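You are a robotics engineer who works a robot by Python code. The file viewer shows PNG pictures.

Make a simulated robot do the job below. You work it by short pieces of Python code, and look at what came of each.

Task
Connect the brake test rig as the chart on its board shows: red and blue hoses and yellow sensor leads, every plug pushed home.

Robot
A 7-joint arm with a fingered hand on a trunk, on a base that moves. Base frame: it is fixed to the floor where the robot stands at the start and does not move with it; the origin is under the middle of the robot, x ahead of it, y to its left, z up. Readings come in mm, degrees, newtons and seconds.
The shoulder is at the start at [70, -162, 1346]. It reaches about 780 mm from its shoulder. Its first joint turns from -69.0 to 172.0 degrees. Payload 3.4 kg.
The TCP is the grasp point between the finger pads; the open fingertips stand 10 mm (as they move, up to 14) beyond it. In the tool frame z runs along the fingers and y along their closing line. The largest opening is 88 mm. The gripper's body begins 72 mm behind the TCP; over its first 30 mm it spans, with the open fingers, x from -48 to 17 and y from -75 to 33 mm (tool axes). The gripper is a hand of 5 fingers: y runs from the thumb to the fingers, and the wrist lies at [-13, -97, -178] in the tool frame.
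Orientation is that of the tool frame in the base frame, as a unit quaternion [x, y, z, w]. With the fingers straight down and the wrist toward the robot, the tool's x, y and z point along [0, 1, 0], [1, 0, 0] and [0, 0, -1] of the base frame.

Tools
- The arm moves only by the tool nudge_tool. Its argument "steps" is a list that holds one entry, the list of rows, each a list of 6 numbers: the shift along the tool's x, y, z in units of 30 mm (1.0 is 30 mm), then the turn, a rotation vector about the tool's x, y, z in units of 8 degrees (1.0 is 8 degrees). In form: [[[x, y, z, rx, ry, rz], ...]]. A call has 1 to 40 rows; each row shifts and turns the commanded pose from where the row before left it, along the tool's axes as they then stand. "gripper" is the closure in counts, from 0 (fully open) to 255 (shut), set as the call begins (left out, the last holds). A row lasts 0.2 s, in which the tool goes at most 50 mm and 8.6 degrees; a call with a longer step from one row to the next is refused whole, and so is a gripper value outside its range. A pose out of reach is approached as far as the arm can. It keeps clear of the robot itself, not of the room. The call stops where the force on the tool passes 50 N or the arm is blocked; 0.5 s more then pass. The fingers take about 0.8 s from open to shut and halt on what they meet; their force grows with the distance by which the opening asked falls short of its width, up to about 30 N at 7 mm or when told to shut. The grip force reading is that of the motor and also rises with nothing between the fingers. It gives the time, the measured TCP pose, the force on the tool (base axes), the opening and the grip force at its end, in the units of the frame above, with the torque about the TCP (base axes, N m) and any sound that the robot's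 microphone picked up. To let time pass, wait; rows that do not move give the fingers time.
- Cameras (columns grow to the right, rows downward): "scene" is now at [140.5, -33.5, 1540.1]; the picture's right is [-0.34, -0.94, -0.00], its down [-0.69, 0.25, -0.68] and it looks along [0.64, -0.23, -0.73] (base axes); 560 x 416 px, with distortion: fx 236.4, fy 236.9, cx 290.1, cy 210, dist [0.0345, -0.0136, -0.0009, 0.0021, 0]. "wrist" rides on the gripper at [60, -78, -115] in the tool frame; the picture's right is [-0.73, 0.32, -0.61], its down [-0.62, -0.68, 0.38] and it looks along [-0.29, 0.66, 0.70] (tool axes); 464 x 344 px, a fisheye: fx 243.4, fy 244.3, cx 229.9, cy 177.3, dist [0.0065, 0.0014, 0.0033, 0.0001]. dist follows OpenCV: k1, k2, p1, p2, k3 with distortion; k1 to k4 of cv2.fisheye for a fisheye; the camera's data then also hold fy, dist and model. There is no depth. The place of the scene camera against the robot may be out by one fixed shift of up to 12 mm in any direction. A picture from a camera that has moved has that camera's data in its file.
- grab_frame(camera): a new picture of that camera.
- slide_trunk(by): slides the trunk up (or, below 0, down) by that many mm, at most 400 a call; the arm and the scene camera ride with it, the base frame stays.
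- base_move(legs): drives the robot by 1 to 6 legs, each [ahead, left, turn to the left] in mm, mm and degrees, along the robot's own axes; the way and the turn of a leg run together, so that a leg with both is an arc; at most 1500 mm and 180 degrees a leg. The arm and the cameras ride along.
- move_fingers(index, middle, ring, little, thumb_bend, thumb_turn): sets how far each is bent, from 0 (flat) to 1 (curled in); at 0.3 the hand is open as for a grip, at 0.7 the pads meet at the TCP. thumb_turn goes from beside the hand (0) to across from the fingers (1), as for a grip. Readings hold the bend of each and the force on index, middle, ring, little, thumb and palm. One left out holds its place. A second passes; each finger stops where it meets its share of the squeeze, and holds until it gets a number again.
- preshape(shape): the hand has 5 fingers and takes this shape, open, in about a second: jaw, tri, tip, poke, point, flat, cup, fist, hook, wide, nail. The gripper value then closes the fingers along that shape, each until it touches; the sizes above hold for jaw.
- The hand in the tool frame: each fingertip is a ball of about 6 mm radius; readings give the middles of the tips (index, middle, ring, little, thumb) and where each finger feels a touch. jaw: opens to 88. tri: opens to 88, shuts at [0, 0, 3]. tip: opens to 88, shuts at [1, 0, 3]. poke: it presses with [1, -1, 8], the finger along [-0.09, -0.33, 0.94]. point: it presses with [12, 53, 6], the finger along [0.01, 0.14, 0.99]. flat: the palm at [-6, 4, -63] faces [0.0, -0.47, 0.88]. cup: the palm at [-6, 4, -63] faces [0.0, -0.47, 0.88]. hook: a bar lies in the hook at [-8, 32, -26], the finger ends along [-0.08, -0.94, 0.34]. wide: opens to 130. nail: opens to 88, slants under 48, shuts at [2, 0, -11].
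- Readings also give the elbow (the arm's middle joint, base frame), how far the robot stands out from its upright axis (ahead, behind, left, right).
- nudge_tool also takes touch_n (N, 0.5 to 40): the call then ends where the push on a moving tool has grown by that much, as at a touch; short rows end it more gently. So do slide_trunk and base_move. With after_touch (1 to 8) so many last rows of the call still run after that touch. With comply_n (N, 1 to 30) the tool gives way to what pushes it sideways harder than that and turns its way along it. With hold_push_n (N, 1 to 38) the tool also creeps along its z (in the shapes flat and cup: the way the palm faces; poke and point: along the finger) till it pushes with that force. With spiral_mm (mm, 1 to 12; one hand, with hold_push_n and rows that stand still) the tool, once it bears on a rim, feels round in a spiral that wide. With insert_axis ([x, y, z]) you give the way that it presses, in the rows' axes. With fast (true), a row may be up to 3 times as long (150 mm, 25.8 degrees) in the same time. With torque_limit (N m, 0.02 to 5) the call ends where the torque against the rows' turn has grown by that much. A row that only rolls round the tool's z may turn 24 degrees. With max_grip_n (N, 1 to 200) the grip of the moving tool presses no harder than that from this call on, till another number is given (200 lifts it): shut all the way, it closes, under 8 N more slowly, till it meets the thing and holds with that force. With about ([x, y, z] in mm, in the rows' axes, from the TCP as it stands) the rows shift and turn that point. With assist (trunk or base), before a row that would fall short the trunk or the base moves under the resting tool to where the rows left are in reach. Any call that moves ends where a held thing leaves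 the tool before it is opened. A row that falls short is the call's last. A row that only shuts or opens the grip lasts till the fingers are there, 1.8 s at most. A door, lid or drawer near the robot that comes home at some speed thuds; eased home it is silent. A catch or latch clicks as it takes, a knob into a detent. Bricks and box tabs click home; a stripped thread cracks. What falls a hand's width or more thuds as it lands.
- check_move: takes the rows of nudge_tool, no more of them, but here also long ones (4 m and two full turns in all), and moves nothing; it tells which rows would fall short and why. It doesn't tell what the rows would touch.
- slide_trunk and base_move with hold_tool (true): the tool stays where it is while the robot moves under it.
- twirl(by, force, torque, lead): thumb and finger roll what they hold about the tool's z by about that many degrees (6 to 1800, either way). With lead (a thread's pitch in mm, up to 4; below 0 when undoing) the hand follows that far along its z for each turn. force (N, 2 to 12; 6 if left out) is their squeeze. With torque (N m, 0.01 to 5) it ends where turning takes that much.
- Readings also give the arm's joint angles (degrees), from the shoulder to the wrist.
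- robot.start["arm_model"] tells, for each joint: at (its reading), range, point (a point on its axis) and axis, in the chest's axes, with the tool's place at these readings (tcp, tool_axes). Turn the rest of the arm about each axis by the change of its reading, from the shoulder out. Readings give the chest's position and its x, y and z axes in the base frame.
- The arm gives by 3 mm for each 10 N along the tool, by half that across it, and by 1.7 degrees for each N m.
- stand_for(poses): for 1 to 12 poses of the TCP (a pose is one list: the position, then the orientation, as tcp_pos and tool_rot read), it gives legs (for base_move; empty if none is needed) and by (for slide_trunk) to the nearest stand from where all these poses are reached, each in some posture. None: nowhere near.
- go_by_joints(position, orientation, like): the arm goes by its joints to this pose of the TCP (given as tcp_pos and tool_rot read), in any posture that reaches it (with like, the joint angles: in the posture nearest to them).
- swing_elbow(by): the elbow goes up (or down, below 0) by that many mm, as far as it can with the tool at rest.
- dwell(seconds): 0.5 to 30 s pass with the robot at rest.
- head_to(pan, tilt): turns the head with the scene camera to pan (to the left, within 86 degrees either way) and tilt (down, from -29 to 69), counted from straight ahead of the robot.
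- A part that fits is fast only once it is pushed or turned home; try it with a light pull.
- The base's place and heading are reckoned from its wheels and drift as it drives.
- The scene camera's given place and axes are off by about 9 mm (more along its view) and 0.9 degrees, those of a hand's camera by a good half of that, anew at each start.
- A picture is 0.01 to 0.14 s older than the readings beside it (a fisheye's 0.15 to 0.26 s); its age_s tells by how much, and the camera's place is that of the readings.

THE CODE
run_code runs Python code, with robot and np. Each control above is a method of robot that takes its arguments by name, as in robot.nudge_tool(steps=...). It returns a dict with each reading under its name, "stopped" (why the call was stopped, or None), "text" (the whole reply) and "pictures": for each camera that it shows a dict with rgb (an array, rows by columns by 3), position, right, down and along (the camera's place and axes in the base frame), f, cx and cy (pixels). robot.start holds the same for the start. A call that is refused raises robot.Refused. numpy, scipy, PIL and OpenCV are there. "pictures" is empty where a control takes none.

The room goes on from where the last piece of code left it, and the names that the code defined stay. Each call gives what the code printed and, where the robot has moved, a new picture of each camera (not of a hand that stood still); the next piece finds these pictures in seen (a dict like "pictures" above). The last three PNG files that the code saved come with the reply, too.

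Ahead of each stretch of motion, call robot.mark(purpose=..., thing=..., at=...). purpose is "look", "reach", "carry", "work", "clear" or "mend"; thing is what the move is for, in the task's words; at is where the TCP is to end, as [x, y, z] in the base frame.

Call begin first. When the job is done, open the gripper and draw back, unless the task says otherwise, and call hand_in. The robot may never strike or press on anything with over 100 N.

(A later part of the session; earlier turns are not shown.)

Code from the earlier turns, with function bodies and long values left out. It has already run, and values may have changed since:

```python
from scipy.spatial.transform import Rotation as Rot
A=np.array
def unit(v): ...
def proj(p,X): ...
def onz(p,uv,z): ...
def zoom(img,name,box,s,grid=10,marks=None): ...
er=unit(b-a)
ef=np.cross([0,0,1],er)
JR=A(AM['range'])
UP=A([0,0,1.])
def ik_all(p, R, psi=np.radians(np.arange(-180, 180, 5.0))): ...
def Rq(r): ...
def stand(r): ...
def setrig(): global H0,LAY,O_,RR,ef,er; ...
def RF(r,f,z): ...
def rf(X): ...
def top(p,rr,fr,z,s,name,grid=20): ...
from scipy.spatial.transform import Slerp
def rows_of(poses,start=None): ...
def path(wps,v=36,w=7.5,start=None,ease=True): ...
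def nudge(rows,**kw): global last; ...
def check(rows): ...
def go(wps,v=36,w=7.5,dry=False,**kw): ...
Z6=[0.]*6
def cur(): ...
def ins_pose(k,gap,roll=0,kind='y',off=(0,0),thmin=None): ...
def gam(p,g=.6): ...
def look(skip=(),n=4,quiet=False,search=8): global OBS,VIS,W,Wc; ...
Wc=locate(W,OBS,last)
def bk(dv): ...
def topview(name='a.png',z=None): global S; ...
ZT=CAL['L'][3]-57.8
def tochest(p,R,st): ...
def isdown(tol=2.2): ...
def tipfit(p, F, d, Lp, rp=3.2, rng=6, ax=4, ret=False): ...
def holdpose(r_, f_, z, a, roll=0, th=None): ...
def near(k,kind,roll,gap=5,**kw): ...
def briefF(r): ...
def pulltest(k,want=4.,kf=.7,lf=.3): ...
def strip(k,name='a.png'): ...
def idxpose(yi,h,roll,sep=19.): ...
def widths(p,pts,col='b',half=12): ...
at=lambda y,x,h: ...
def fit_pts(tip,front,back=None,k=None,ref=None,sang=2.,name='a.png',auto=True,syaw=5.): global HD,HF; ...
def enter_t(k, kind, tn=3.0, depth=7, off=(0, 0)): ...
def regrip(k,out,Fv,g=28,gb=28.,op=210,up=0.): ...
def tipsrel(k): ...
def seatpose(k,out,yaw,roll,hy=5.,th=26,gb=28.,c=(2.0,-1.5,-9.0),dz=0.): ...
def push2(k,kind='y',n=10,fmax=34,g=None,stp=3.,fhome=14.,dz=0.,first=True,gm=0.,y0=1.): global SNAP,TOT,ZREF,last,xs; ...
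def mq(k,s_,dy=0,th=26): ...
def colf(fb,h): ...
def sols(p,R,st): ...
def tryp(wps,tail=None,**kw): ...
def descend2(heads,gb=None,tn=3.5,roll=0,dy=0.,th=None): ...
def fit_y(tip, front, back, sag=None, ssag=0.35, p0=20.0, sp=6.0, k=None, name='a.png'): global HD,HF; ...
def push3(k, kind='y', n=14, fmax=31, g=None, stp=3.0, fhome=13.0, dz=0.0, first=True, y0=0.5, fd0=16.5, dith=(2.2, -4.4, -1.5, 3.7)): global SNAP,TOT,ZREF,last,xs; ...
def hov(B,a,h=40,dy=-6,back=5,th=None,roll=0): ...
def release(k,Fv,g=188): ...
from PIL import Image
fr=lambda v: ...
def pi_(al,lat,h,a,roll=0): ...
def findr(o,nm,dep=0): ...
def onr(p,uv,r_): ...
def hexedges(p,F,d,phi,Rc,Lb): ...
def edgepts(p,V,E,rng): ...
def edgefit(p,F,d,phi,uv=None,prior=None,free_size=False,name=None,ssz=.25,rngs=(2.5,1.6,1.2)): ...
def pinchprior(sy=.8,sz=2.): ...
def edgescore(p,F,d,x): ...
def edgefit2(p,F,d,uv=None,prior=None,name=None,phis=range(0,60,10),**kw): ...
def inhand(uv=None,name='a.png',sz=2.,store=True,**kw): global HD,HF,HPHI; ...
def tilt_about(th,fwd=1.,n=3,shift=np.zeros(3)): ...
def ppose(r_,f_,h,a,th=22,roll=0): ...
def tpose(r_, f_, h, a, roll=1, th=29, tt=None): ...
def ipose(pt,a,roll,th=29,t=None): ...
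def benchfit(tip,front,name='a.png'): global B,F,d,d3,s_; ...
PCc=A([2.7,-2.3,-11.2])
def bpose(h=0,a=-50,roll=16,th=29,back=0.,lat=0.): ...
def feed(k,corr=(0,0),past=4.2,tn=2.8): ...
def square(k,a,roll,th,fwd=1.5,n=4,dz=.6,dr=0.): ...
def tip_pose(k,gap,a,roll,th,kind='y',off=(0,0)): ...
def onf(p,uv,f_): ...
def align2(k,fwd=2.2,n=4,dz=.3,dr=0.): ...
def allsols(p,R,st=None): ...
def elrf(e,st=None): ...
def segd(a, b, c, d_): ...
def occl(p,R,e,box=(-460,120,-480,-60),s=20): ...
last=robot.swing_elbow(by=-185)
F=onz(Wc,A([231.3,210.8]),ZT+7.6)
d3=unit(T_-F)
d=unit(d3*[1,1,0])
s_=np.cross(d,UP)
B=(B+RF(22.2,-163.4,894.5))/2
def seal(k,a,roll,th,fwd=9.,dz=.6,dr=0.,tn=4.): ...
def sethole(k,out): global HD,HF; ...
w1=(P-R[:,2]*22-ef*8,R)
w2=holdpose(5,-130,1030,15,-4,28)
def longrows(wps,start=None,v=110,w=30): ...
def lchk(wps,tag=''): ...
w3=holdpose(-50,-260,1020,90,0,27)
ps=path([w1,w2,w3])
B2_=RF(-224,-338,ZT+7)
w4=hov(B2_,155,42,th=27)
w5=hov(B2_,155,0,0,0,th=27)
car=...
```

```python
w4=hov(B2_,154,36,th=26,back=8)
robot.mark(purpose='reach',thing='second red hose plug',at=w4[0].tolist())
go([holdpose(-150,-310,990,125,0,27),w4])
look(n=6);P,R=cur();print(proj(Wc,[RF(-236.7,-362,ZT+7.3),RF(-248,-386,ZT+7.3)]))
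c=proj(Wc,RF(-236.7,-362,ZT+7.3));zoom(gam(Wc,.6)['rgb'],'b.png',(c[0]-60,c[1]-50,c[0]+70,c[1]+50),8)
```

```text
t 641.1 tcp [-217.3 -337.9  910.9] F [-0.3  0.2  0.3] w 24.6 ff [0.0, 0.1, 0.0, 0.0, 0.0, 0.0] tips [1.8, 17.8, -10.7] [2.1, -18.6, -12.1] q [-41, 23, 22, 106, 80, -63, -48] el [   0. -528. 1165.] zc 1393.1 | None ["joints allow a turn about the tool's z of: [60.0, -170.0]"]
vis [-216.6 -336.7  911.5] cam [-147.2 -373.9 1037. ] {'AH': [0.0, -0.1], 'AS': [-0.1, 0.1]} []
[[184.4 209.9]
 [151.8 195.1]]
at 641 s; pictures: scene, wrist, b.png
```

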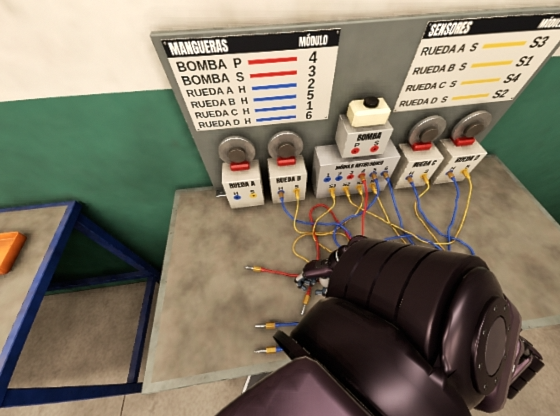

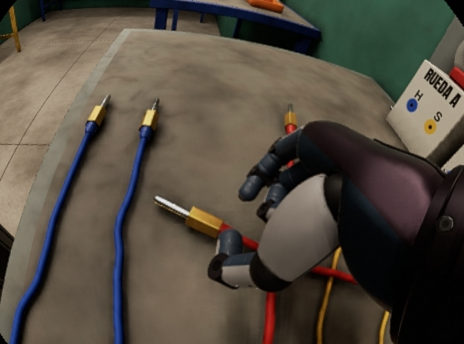

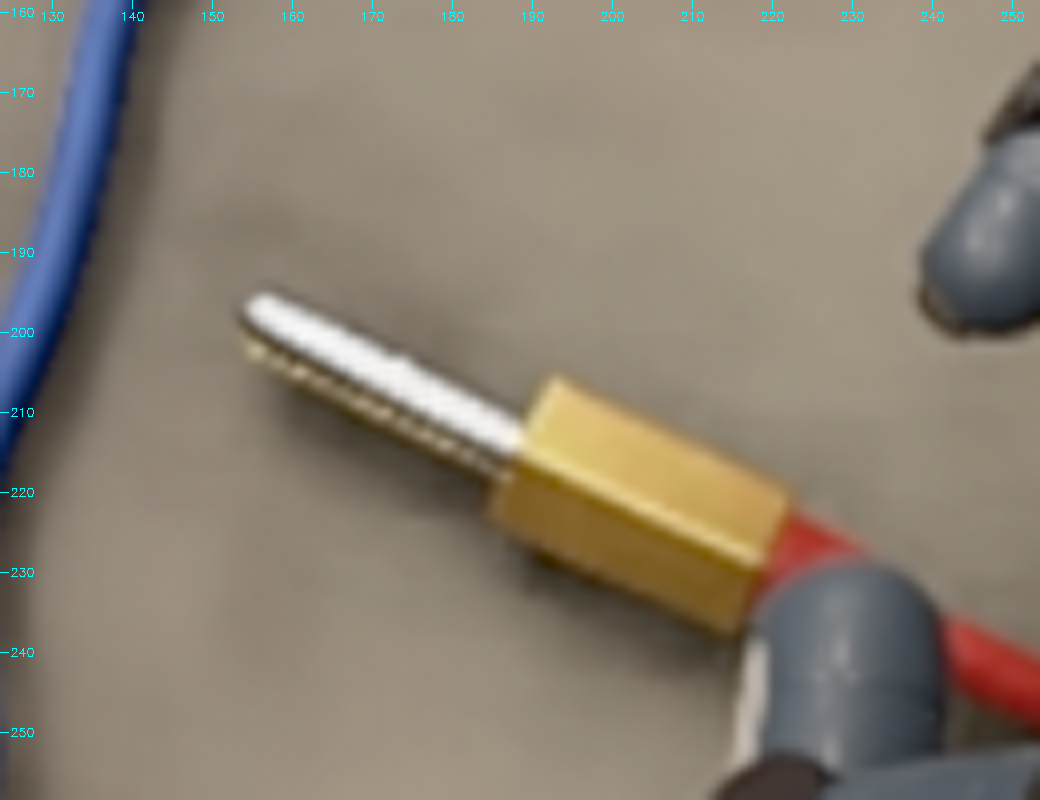

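```python
benchfit((157.3,199.2),(188.5,214))
a0=np.degrees(np.arctan2(-(d@er),d@ef))
gp,Rg=bpose(0,a0,0,26);print(lchk([(gp+UP*14,Rg),(gp-UP*3,Rg)]+car))
```

```text
F [-232.8 -358.4  888. ] pitch -3.9 heading 150.6 [65.   7.7 23.2 27. ] [0.2 0.3 0.4 0.6 0.9] B [-218.9 -333.6  889.9] h 9.1
 14 would fall short: row 11 (row 11: joint 3, 6 at its end (1 is at the shoulder); short by 43.0 mm and 19.0 degrees; another posture of the arm reaches the last pose; with assist the robot looks for a place from which the rows are in reach)
False
at 641 s; pictures: scene, wrist, a.png
```

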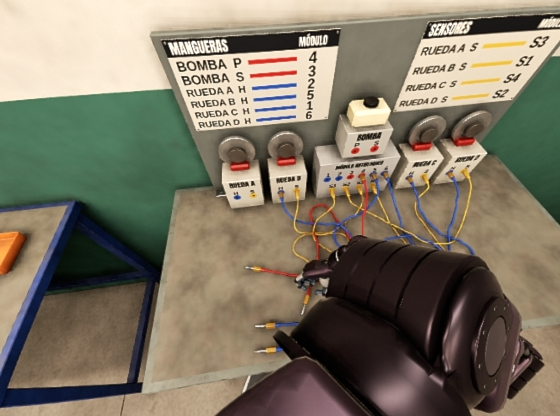

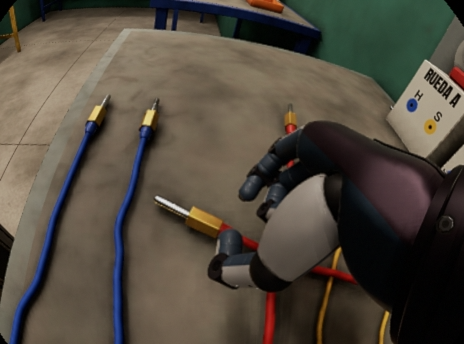

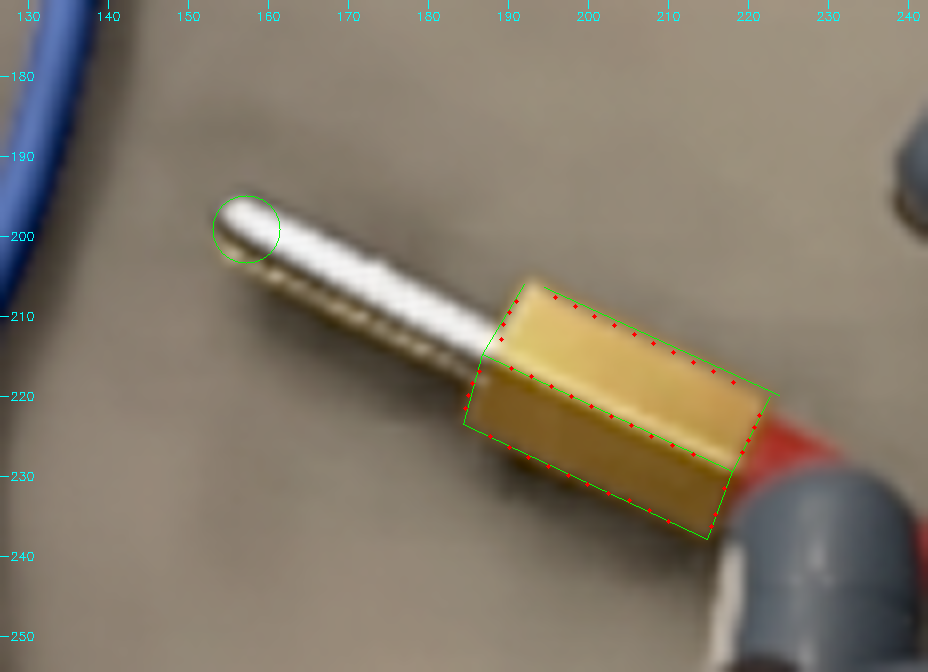

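```python
def marg(p,R,sel=lambda q:(q[:,1]>40)&(q[:,2]<0),st=None):
    q,el=ik_all(*tochest(p,R,st or stand(last)))
    if not len(q): return -1,None
    s=sel(q)&(el[:,2]<30)
    if not s.any(): return -1,None
    q=q[s];m=(np.minimum(q-JR[:,0],JR[:,1]-q)*[1,1,1,1,1,1.5,1]).min(1);i=np.argmax(m);return int(m[i]),q[i].round().astype(int).tolist()
for pos,a in [((-80,-390,980),245),((-20,-300,980),290),((20,-300,980),290),((-10,-200,990),335),((40,-200,990),335),((40,-200,990),320),((-20,-100,985),360),((0,-130,985),350),((-20,-72,978),360),((-20,-27,978),360)]:
    print(pos,a,[(rl,marg(*holdpose(*pos,a,rl,27))[0]) for rl in(-8,0,8,16,24)],marg(*holdpose(*pos,a,8,27))[1])
```

```text
(-80, -390, 980) 245 [(-8, 33), (0, 29), (8, 23), (16, 18), (24, 14)] [26, 87, -95, 120, 87, -53, -80]
(-20, -300, 980) 290 [(-8, 7), (0, 8), (8, 15), (16, 21), (24, 9)] [47, 86, -112, 117, -113, 71, 71]
(20, -300, 980) 290 [(-8, 9), (0, 14), (8, 5), (16, 25), (24, 22)] [-61, 93, -11, 114, 67, -62, -113]
(-10, -200, 990) 335 [(-8, -1), (0, -1), (8, 7), (16, 26), (24, 25)] [-52, 87, -9, 116, -141, 76, 36]
(40, -200, 990) 335 [(-8, 1), (0, 10), (8, 27), (16, 31), (24, 31)] [-10, 94, -62, 112, 38, -62, -140]
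(40, -200, 990) 320 [(-8, 2), (0, 4), (8, 26), (16, 34), (24, 32)] [-39, 95, -29, 107, 53, -63, -137]
(-20, -100, 985) 360 [(-8, 7), (0, 15), (8, 14), (16, 15), (24, 23)] [21, 88, -78, 102, -149, 61, 12]
(0, -130, 985) 350 [(-8, 3), (0, 13), (8, 18), (16, 22), (24, 33)] [-41, 88, -18, 105, -146, 65, 20]
(-20, -72, 978) 360 [(-8, 12), (0, 18), (8, 18), (16, 19), (24, 21)] [48, 85, -105, 95, -146, 58, 9]
(-20, -27, 978) 360 [(-8, 17), (0, 22), (8, 25), (16, 27), (24, 33)] [60, 81, -115, 84, -139, 53, 1]
at 641 s; pictures: none, as the robot has not moved
```

```python
car=[holdpose(-232,-372,925,162,0,26),holdpose(-175,-410,955,198,0,27),holdpose(-80,-390,980,245,5,27),holdpose(15,-300,985,290,16,27),holdpose(35,-200,995,330,16,27),holdpose(0,-130,988,350,10,27),holdpose(-20,-72,978,360,0,26),holdpose(-20,-26,978,360,0,28)]
if lchk([(gp+UP*14,Rg),(gp-UP*3,Rg)]+car):
    F[2]=ZT+7.3
    robot.mark(purpose='reach',thing='second red hose plug',at=gp.tolist())
    ok=descend2([a0+1],gb=28.3,th=26)
    print(ok,isdown());look(n=8,quiet=True);P,R=cur();c=proj(Wc,F);zoom(gam(Wc,.6)['rgb'],'b.png',(c[0]-60,c[1]-50,c[0]+80,c[1]+60),8,marks=[c,proj(Wc,F+d*27)])
```

```text
14 every row is in reach
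heading 151.58315474539637
t 643.8 tcp [-219.  -337.1  876. ] F [ 0.1 -0.8  2.2] w 24.6 ff [0.0, 0.1, 0.1, 0.1, 0.0, 0.0] tips [1.8, 17.8, -10.7] [2.1, -18.6, -12.1] q [-38, 21, 20, 98, 79, -60, -52] el [ -15. -523. 1151.] zc 1394.3 | stopped in row 10: the force on the tool changed by as much as was asked; the commanded pose now lies on the row's line, as far along as the tool got ["joints allow a turn about the tool's z of: [50.0, -160.0]", "stopped in row 10: the force on the tool changed by as much as was asked; the commanded pose now lies on the row's line, as far along as the tool got"]
tips over bench 6.5 grip point in tool [  2.9  -0.2 -11.2]
True True
at 644 s; pictures: scene, wrist, b.png
```

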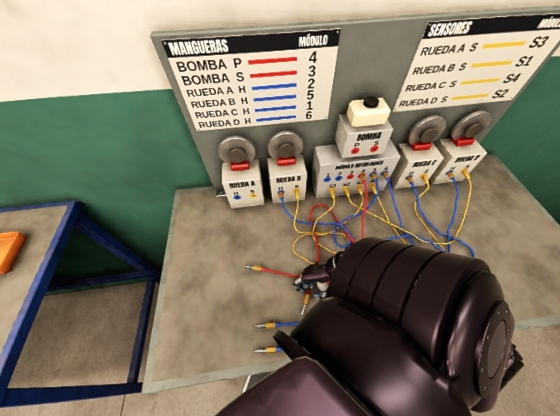

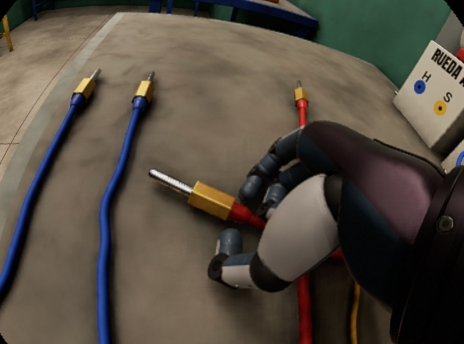

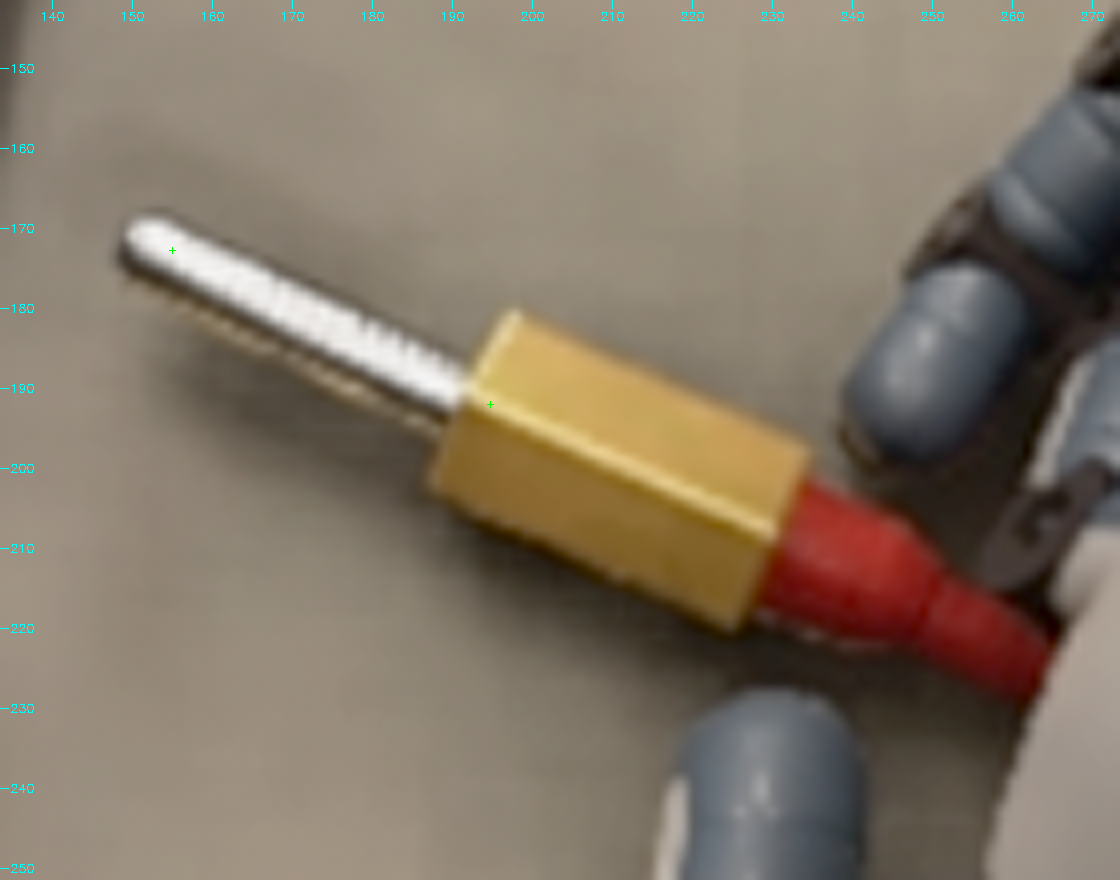

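```python
benchfit((153.7,173.2),(191,191.5))
print(fr(P+R@A(last['fingertips'][0])),fr(P+R@A(last['fingertips'][4])),fr(P+R@PCc),R.T@(B-P))
```

```text
F [-233.8 -361.   888.1] pitch -8.7 heading 145.1 [65.8  7.7 23.3 27. ] [0.2 0.3 0.4 0.5 0.7] B [-217.7 -337.9  892.4] h 11.6
[-0.  21.3  6.3] [ -4.8 -14.8   7.8] [-1.9  1.2  7.2] [  6.5  -3.3 -14.3]
at 644 s; pictures: a.png
```

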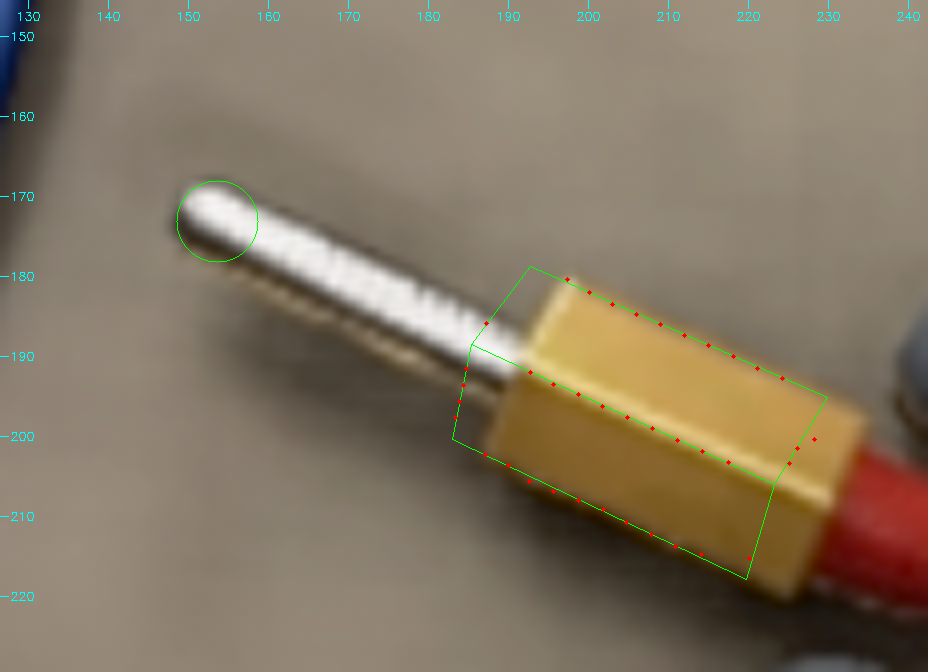

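```python
def benchfit(tip,front,name='a.png',zs=(7.3,5.5,3.6)):
    global F,d,d3,s_,B
    best=None
    for z in zs:
        T=onz(Wc,A(tip,float),ZT+z);F_=onz(Wc,A(front,float),ZT+7.4)
        for sh in(0,-1.5):
            o=edgefit2(Wc,F_+unit(T-F_)*sh,unit(T-F_),A(tip,float),prior=lambda F,d:[(F[2]-ZT-7.2)/.4],phis=range(0,60,15));sc=edgescore(Wc,o[0],o[1],o[2])
            if best is None or sc>best[0]: best=(sc,o)
    o=best[1];Image.fromarray(o[5]).save(name);F,d3=o[:2];d=unit(d3*[1,1,0]);s_=np.cross(d,UP);B=F-d3*28.5
    print('F',rf(F),'pitch %.1f heading %.1f'%(np.degrees(np.arcsin(d3[2])),np.degrees(np.arctan2(-(d@er),d@ef))),o[2][5:],o[3][:5],'B',rf(B),'h %.1f'%(B[2]-ZT))
benchfit((153.7,173.2),(192,192))
print(fr(P+R@A(last['fingertips'][0])),fr(P+R@A(last['fingertips'][4])),fr(P+R@PCc),R.T@(B-P))
```

```text
F [-232.8 -359.3  888.1] pitch -1.4 heading 150.5 [66.1  7.8 23.4 27. ] [0.2 0.3 0.4 0.6 0.8] B [-218.8 -334.5  888.8] h 8.0
[ 0.4 18.5  6.3] [ -0.9 -17.9   7.8] [ 0.5 -1.6  7.2] [  2.6  -0.7 -12.2]
at 644 s; pictures: a.png
```

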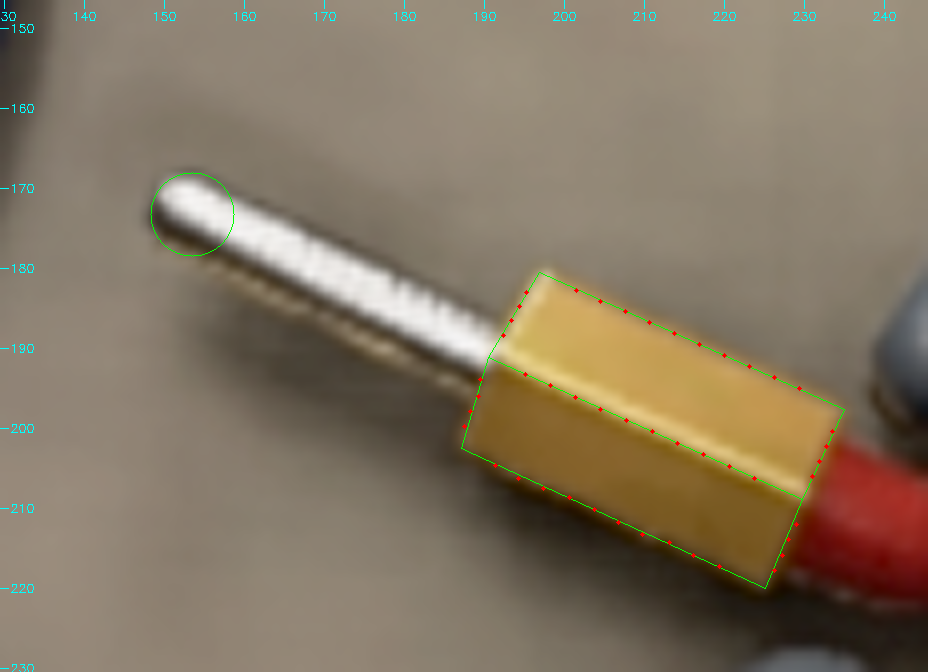

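```python
dv=UP*1.1+s_*.8
nudge([bk(dv),Z6,Z6,Z6,Z6],gripper=255,max_grip_n=17)
look(n=6,quiet=True);P,R=cur();HF=R.T@(F-P);HD=R.T@d
zoom(gam(Wc,.6)['rgb'],'b.png',(135,150,285,265),7)
```

```text
t 645.2 tcp [-222.5 -336.   878.7] F [ 0.9 -0.1  1.1] w 8.1 ff [2.3, 0.1, 0.1, 0.0, 2.1, 0.0] tips [2.5, 3.9, -9.4] [2.2, -16.5, -12.4] q [-38, 21, 20, 98, 79, -60, -52] el [ -14. -526. 1151.] zc 1394.3 | None ['mean force: [-0.21, -0.15, 1.15]', 'touch: [[4.2, 0.2, -7.1], -, -, -, [6.2, -12.9, -6.2]]', "joints allow a turn about the tool's z of: [50.0, -160.0]"]
at 645 s; pictures: scene, wrist, b.png
```

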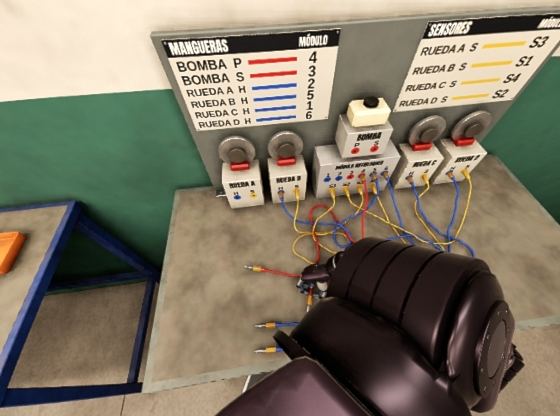

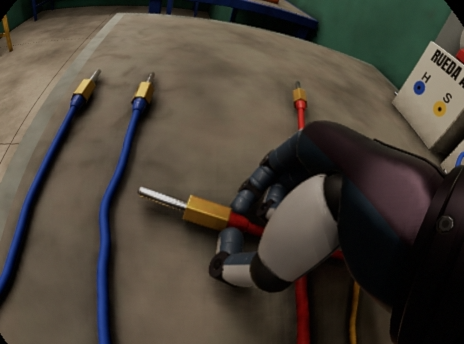

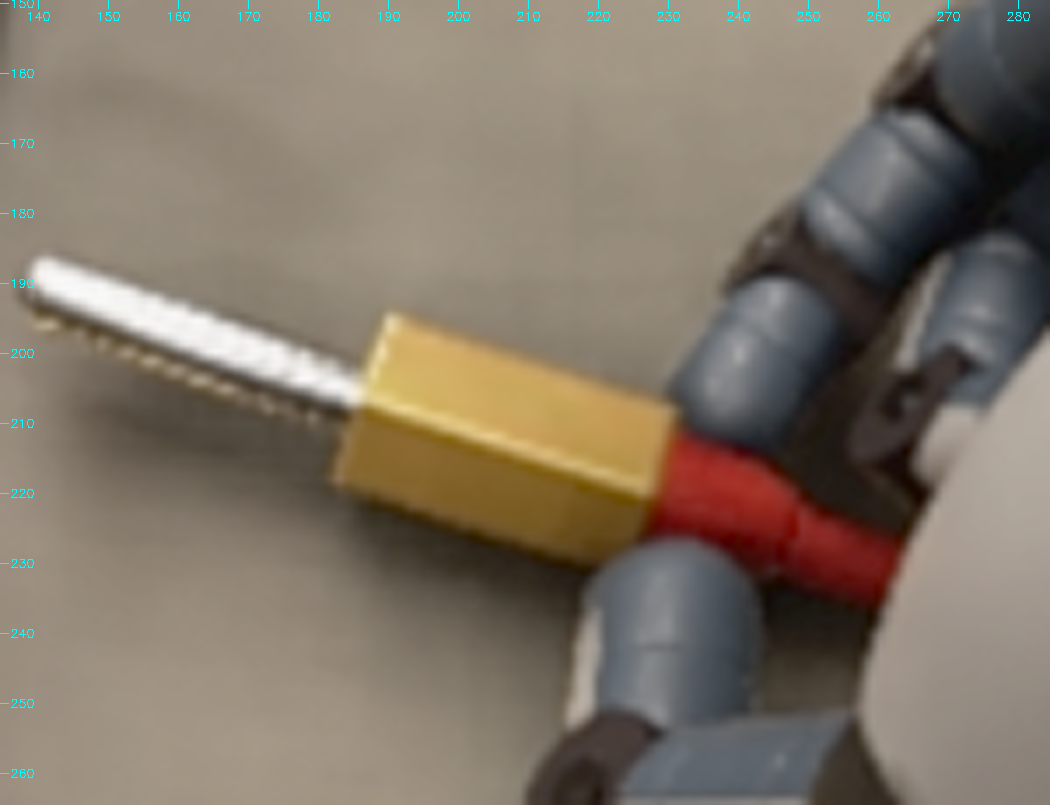

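```python
benchfit((142.5,191.5),(187,207))
print(fr(P+R@A(last['fingertips'][0])),fr(P+R@A(last['fingertips'][4])),fr(P+R@PCc))
e=fr(P+R@PCc);dv=-d*(e[0]+.8)-s_*e[1]*.6-UP*2.2;print(dv@RR)
robot.mark(purpose='mend',thing='second red hose plug: grip again lower',at=(P+dv).tolist())
nudge([bk(dv*.1),bk(dv*.5),bk(dv*.4),Z6],gripper=200)
look(n=6,quiet=True);P,R=cur();print(fr(P+R@A(last['fingertips'][0])),fr(P+R@A(last['fingertips'][4])),fr(P+R@PCc))
zoom(gam(Wc,.6)['rgb'],'b.png',(135,150,285,265),7,marks=[proj(Wc,F),proj(Wc,B)])
```

```text
F [-225.  -362.5  888.2] pitch -0.8 heading 158.5 [59.1  7.8 23.4 27. ] [0.1 0.2 0.4 0.6 0.9] B [-214.5 -336.   888.6] h 7.8
[ 0.4 11.   6.8] [ 1.1 -9.4  9.4] [0.5 4.8 8.5]
[ 3.2  0.2 -2.2]
t 647.1 tcp [-217.8 -336.1  876.5] F [-0.8 -0.4  2.9] w 20.1 ff [0.1, 0.0, 0.1, 0.0, 0.0, 0.0] tips [1.7, 15.7, -10.0] [2.2, -16.5, -12.4] q [-38, 21, 20, 97, 80, -60, -53] el [ -17. -521. 1152.] zc 1394.3 | None ["joints allow a turn about the tool's z of: [50.0, -160.0]"]
[-2.1 18.4  5.7] [  0.8 -13.7   8.1] [0.2 0.5 7.2]
at 647 s; pictures: scene, wrist, a.png, b.png
```

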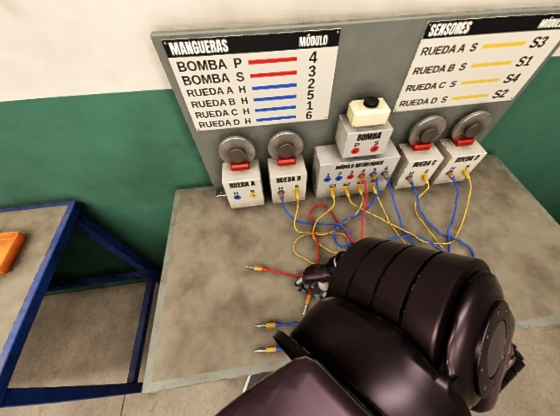

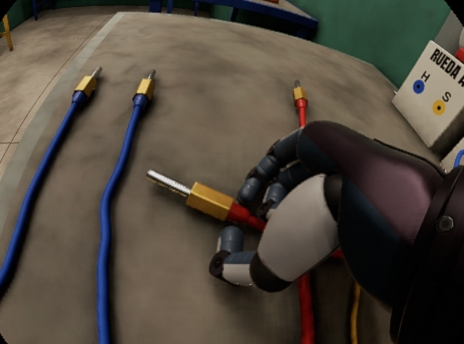

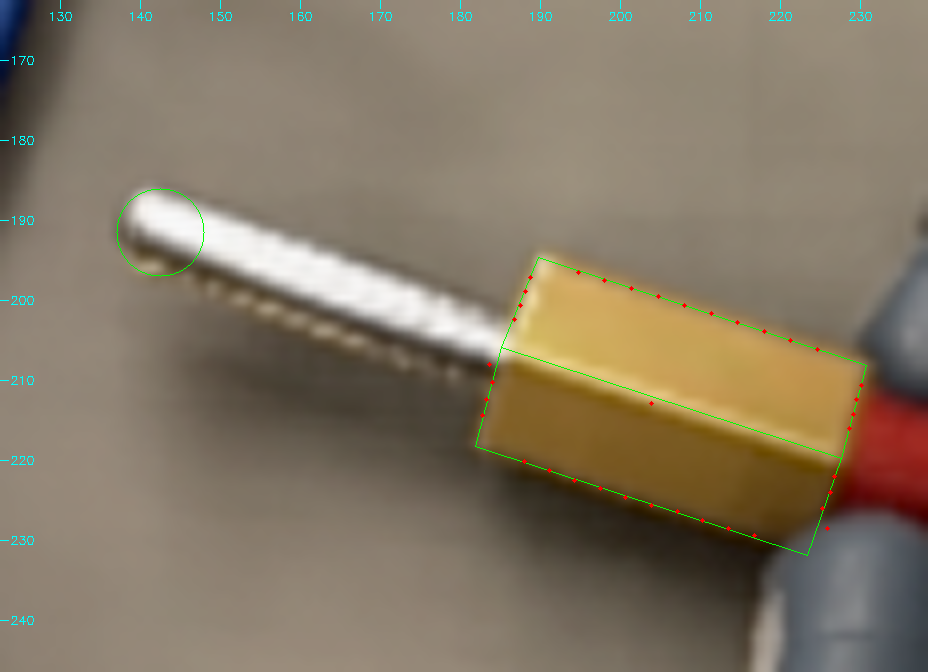

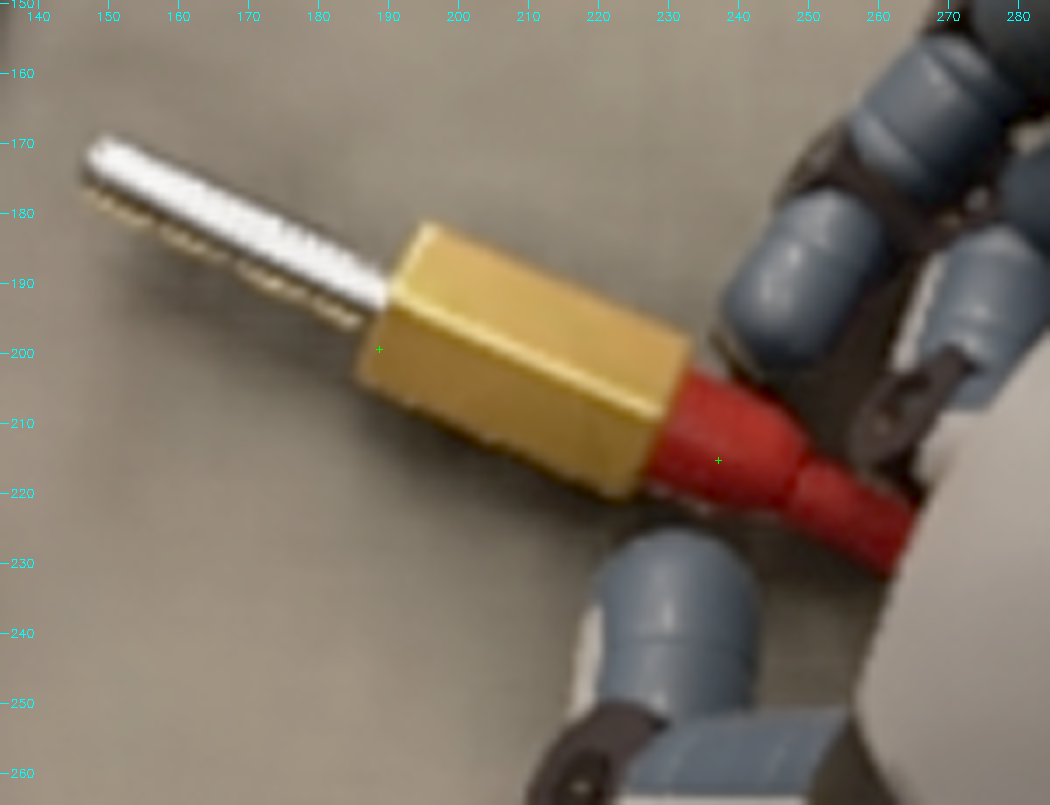

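```python
def shut2(g=17,p=2.):
    R=Rq(last);nudge([Z6]*4,gripper=255,max_grip_n=g,hold_push_n=p,insert_axis=(R.T@-UP).tolist())
shut2()
look(n=6,quiet=True);P,R=cur()
zoom(gam(Wc,.6)['rgb'],'b.png',(135,150,285,265),7)
```

```text
t 649.1 tcp [-217.7 -335.9  876. ] F [-0.2  1.2  1.6] w 4.1 ff [14.7, 0.0, 0.0, 0.0, 15.0, 0.0] tips [2.4, 4.8, -10.8] [2.4, -10.6, -12.1] q [-38, 22, 20, 97, 80, -60, -53] el [ -16. -524. 1152.] zc 1394.3 | None ['mean force: [0.63, 0.03, 1.46]', 'touch: [[2.6, 3.7, -11.1], -, -, -, [1.9, -7.1, -10.9]]', "joints allow a turn about the tool's z of: [50.0, -160.0]"]
at 649 s; pictures: scene, wrist, b.png
```

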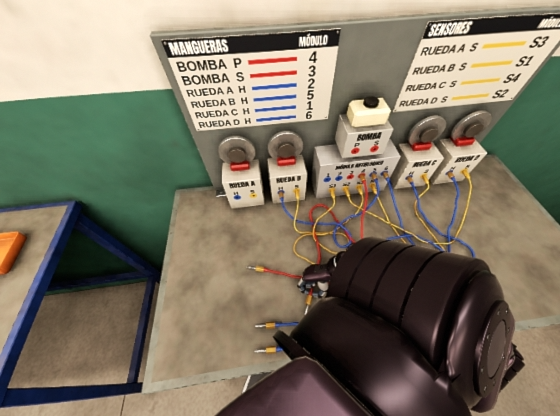

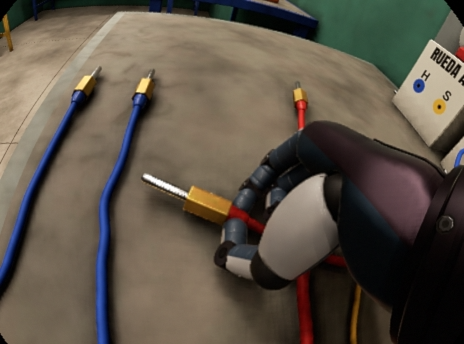

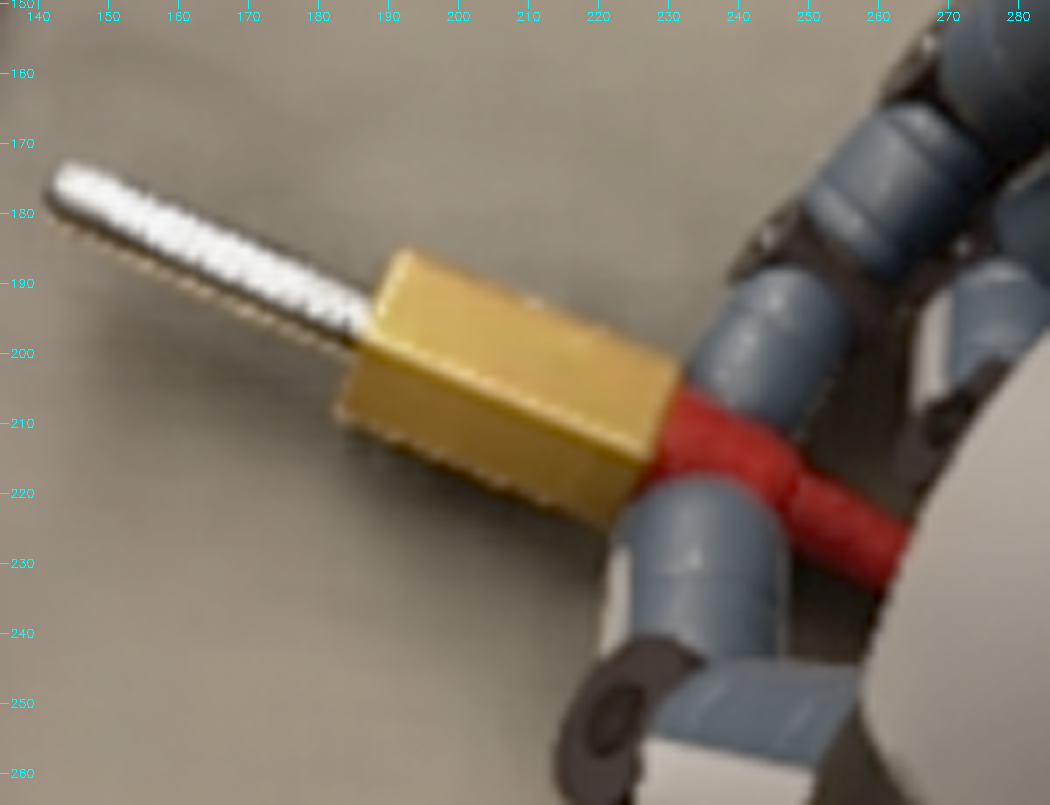

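```python
HF=A([28.8,-4.5,.5]);HD=unit([.91,-.04,.41]);inhand((147,178.3),sz=1.2)
k='3'
wp=[(P+UP*8+d*3,R),holdpose(-228,-368,925,163,0,26),holdpose(-175,-405,955,198,0,27),holdpose(-80,-390,980,245,5,27)]
if tryp(wp,v=22,w=6):
    robot.mark(purpose='carry',thing='second red hose plug to port 3',at=holdpose(-20,-72,978,360,0,26)[0].tolist())
    go(wp,v=22,w=6);look(n=6,quiet=True);P,R=cur();zoom(gam(Wc,.6)['rgb'],'b.png',(120,130,300,280),6);topview('c.png')
```

```text
F [29.  -5.3  0.7] pitch 26.0 yaw -1.1 pinch-fingers [ 0.3 -1.8 -0.7] back 29.3 tip [56.8 -5.9 14.3] size [-2.2  7.8 23.4 27. ] sd [0.5 0.8 0.8 1.3] med 0.15 uv [146.5 179.1]
18 every row is in reach
t 653.4 tcp [ -78.3 -391.6  969.2] F [-0.1 -0.4 -0.3] w 3.6 ff [14.4, 0.1, 0.0, 0.0, 14.6, 0.1] tips [2.4, 4.8, -10.8] [2.4, -10.6, -12.1] q [-45, 78, -14, 118, 86, -66, -86] el [  43. -316. 1327.] zc 1395.5 | None ['touch: [[3.0, 4.0, -11.0], -, -, -, [2.2, -6.9, -11.0]]', "joints allow a turn about the tool's z of: [10.0, -20.0]"]
at 654 s; pictures: scene, wrist, a.png, b.png, c.png
```

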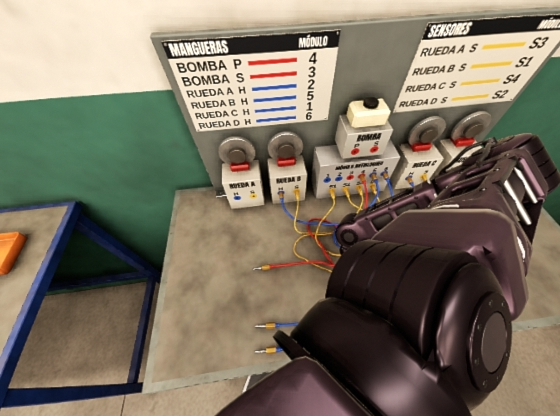

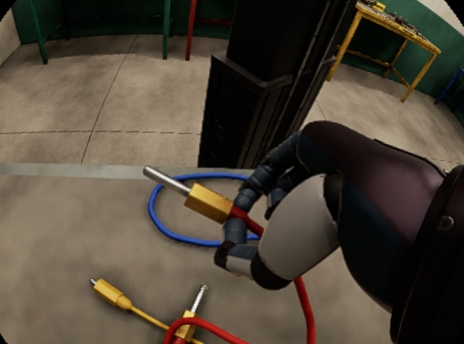

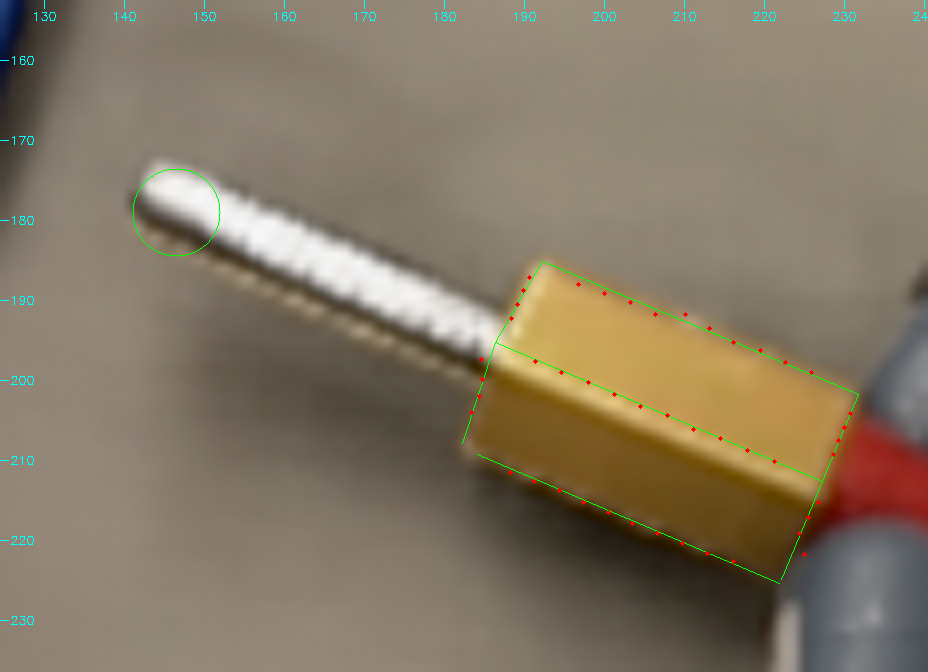

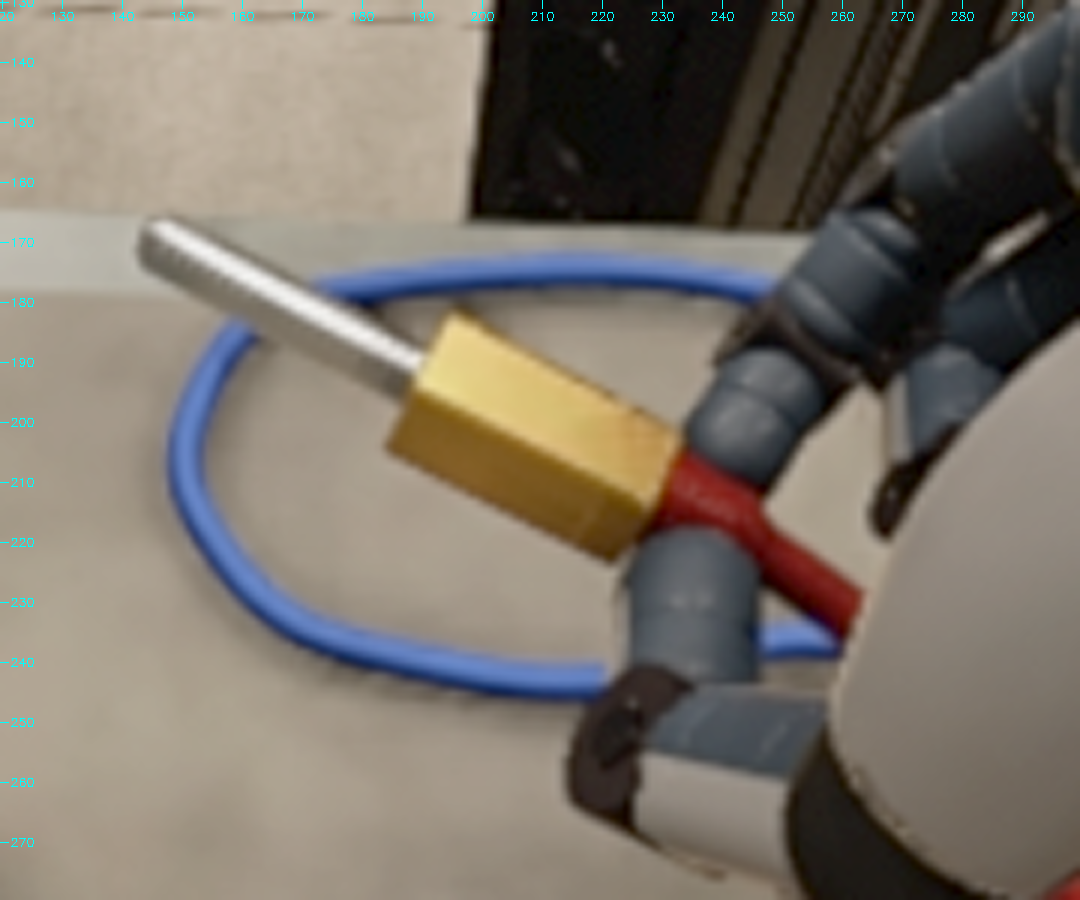

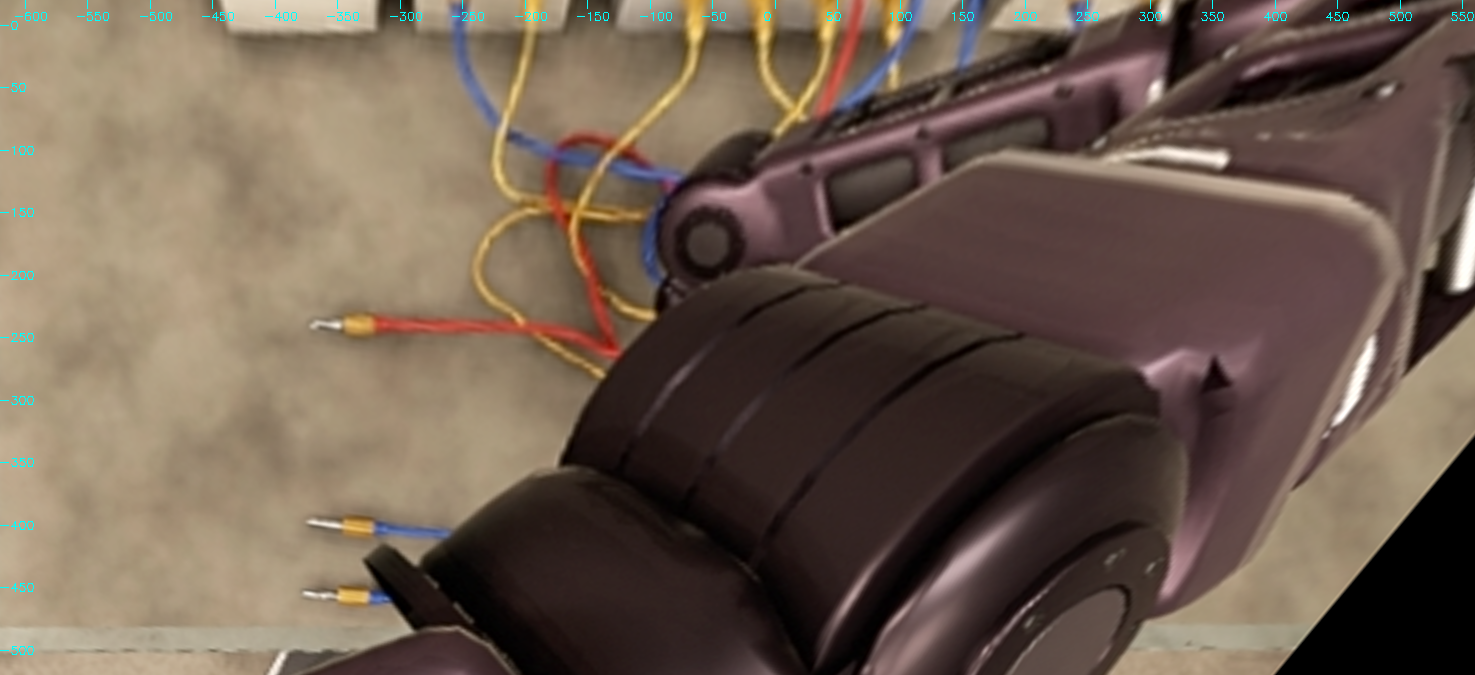

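```python
uv=tipfit(Wc,P+R@A([29.5,-3.5,-1.5]),R@unit([.93,-.02,.36]),30.2,rng=8)[0];HF=A([29.5,-3.5,-1.5]);HD=unit([.93,-.02,.36]);inhand(uv,sz=1.2)
pt,Rt=ins_pose(k,18,0,'h',thmin=25)
wp=[holdpose(15,-305,985,285,16,27),holdpose(40,-200,995,325,16,27),holdpose(3,-130,990,350,10,27),(pt,Rt)]
ok=tryp(wp,[(pt+ef*50,Rt)],v=22,w=6)
if ok:
    go(wp,v=22,w=6);look(n=8);P,R=cur();zoom(gam(Wc,.6)['rgb'],'b.png',(100,120,290,270),6,marks=[proj(Wc,RF(*LAY[k]))]);topview('c.png')
```

```text
F [29.8 -3.8 -1.4] pitch 19.9 yaw 0.6 pinch-fingers [-0.1 -1.3  0.2] back 29.2 tip [59.  -3.5  9.2] size [59.9  7.7 23.4 27. ] sd [0.3 0.6 0.6 0.9] med 0.15 uv [148.7 171. ]
22 every row is in reach
t 660.1 tcp [-16.3 -72.  961.4] F [ 0.2 -0.1 -1.1] w 3.5 ff [14.4, 0.0, 0.0, 0.0, 14.4, 0.1] tips [2.4, 4.8, -10.8] [2.4, -10.6, -12.1] q [61, 81, -120, 94, 35, -65, -171] el [ -14. -248. 1345.] zc 1393.4 | None ['touch: [[2.3, 3.3, -11.4], -, -, -, [2.3, -7.2, -11.7]]', "joints allow a turn about the tool's z of: [140.0, -30.0]"]
vis [-17.7 -72.  961. ] cam [ -95.2  -68.4 1087.2] {'2': [0.1, 0.0], '3': [-0.0, -0.0]} []
at 660 s; pictures: scene, wrist, a.png, b.png, c.png
```

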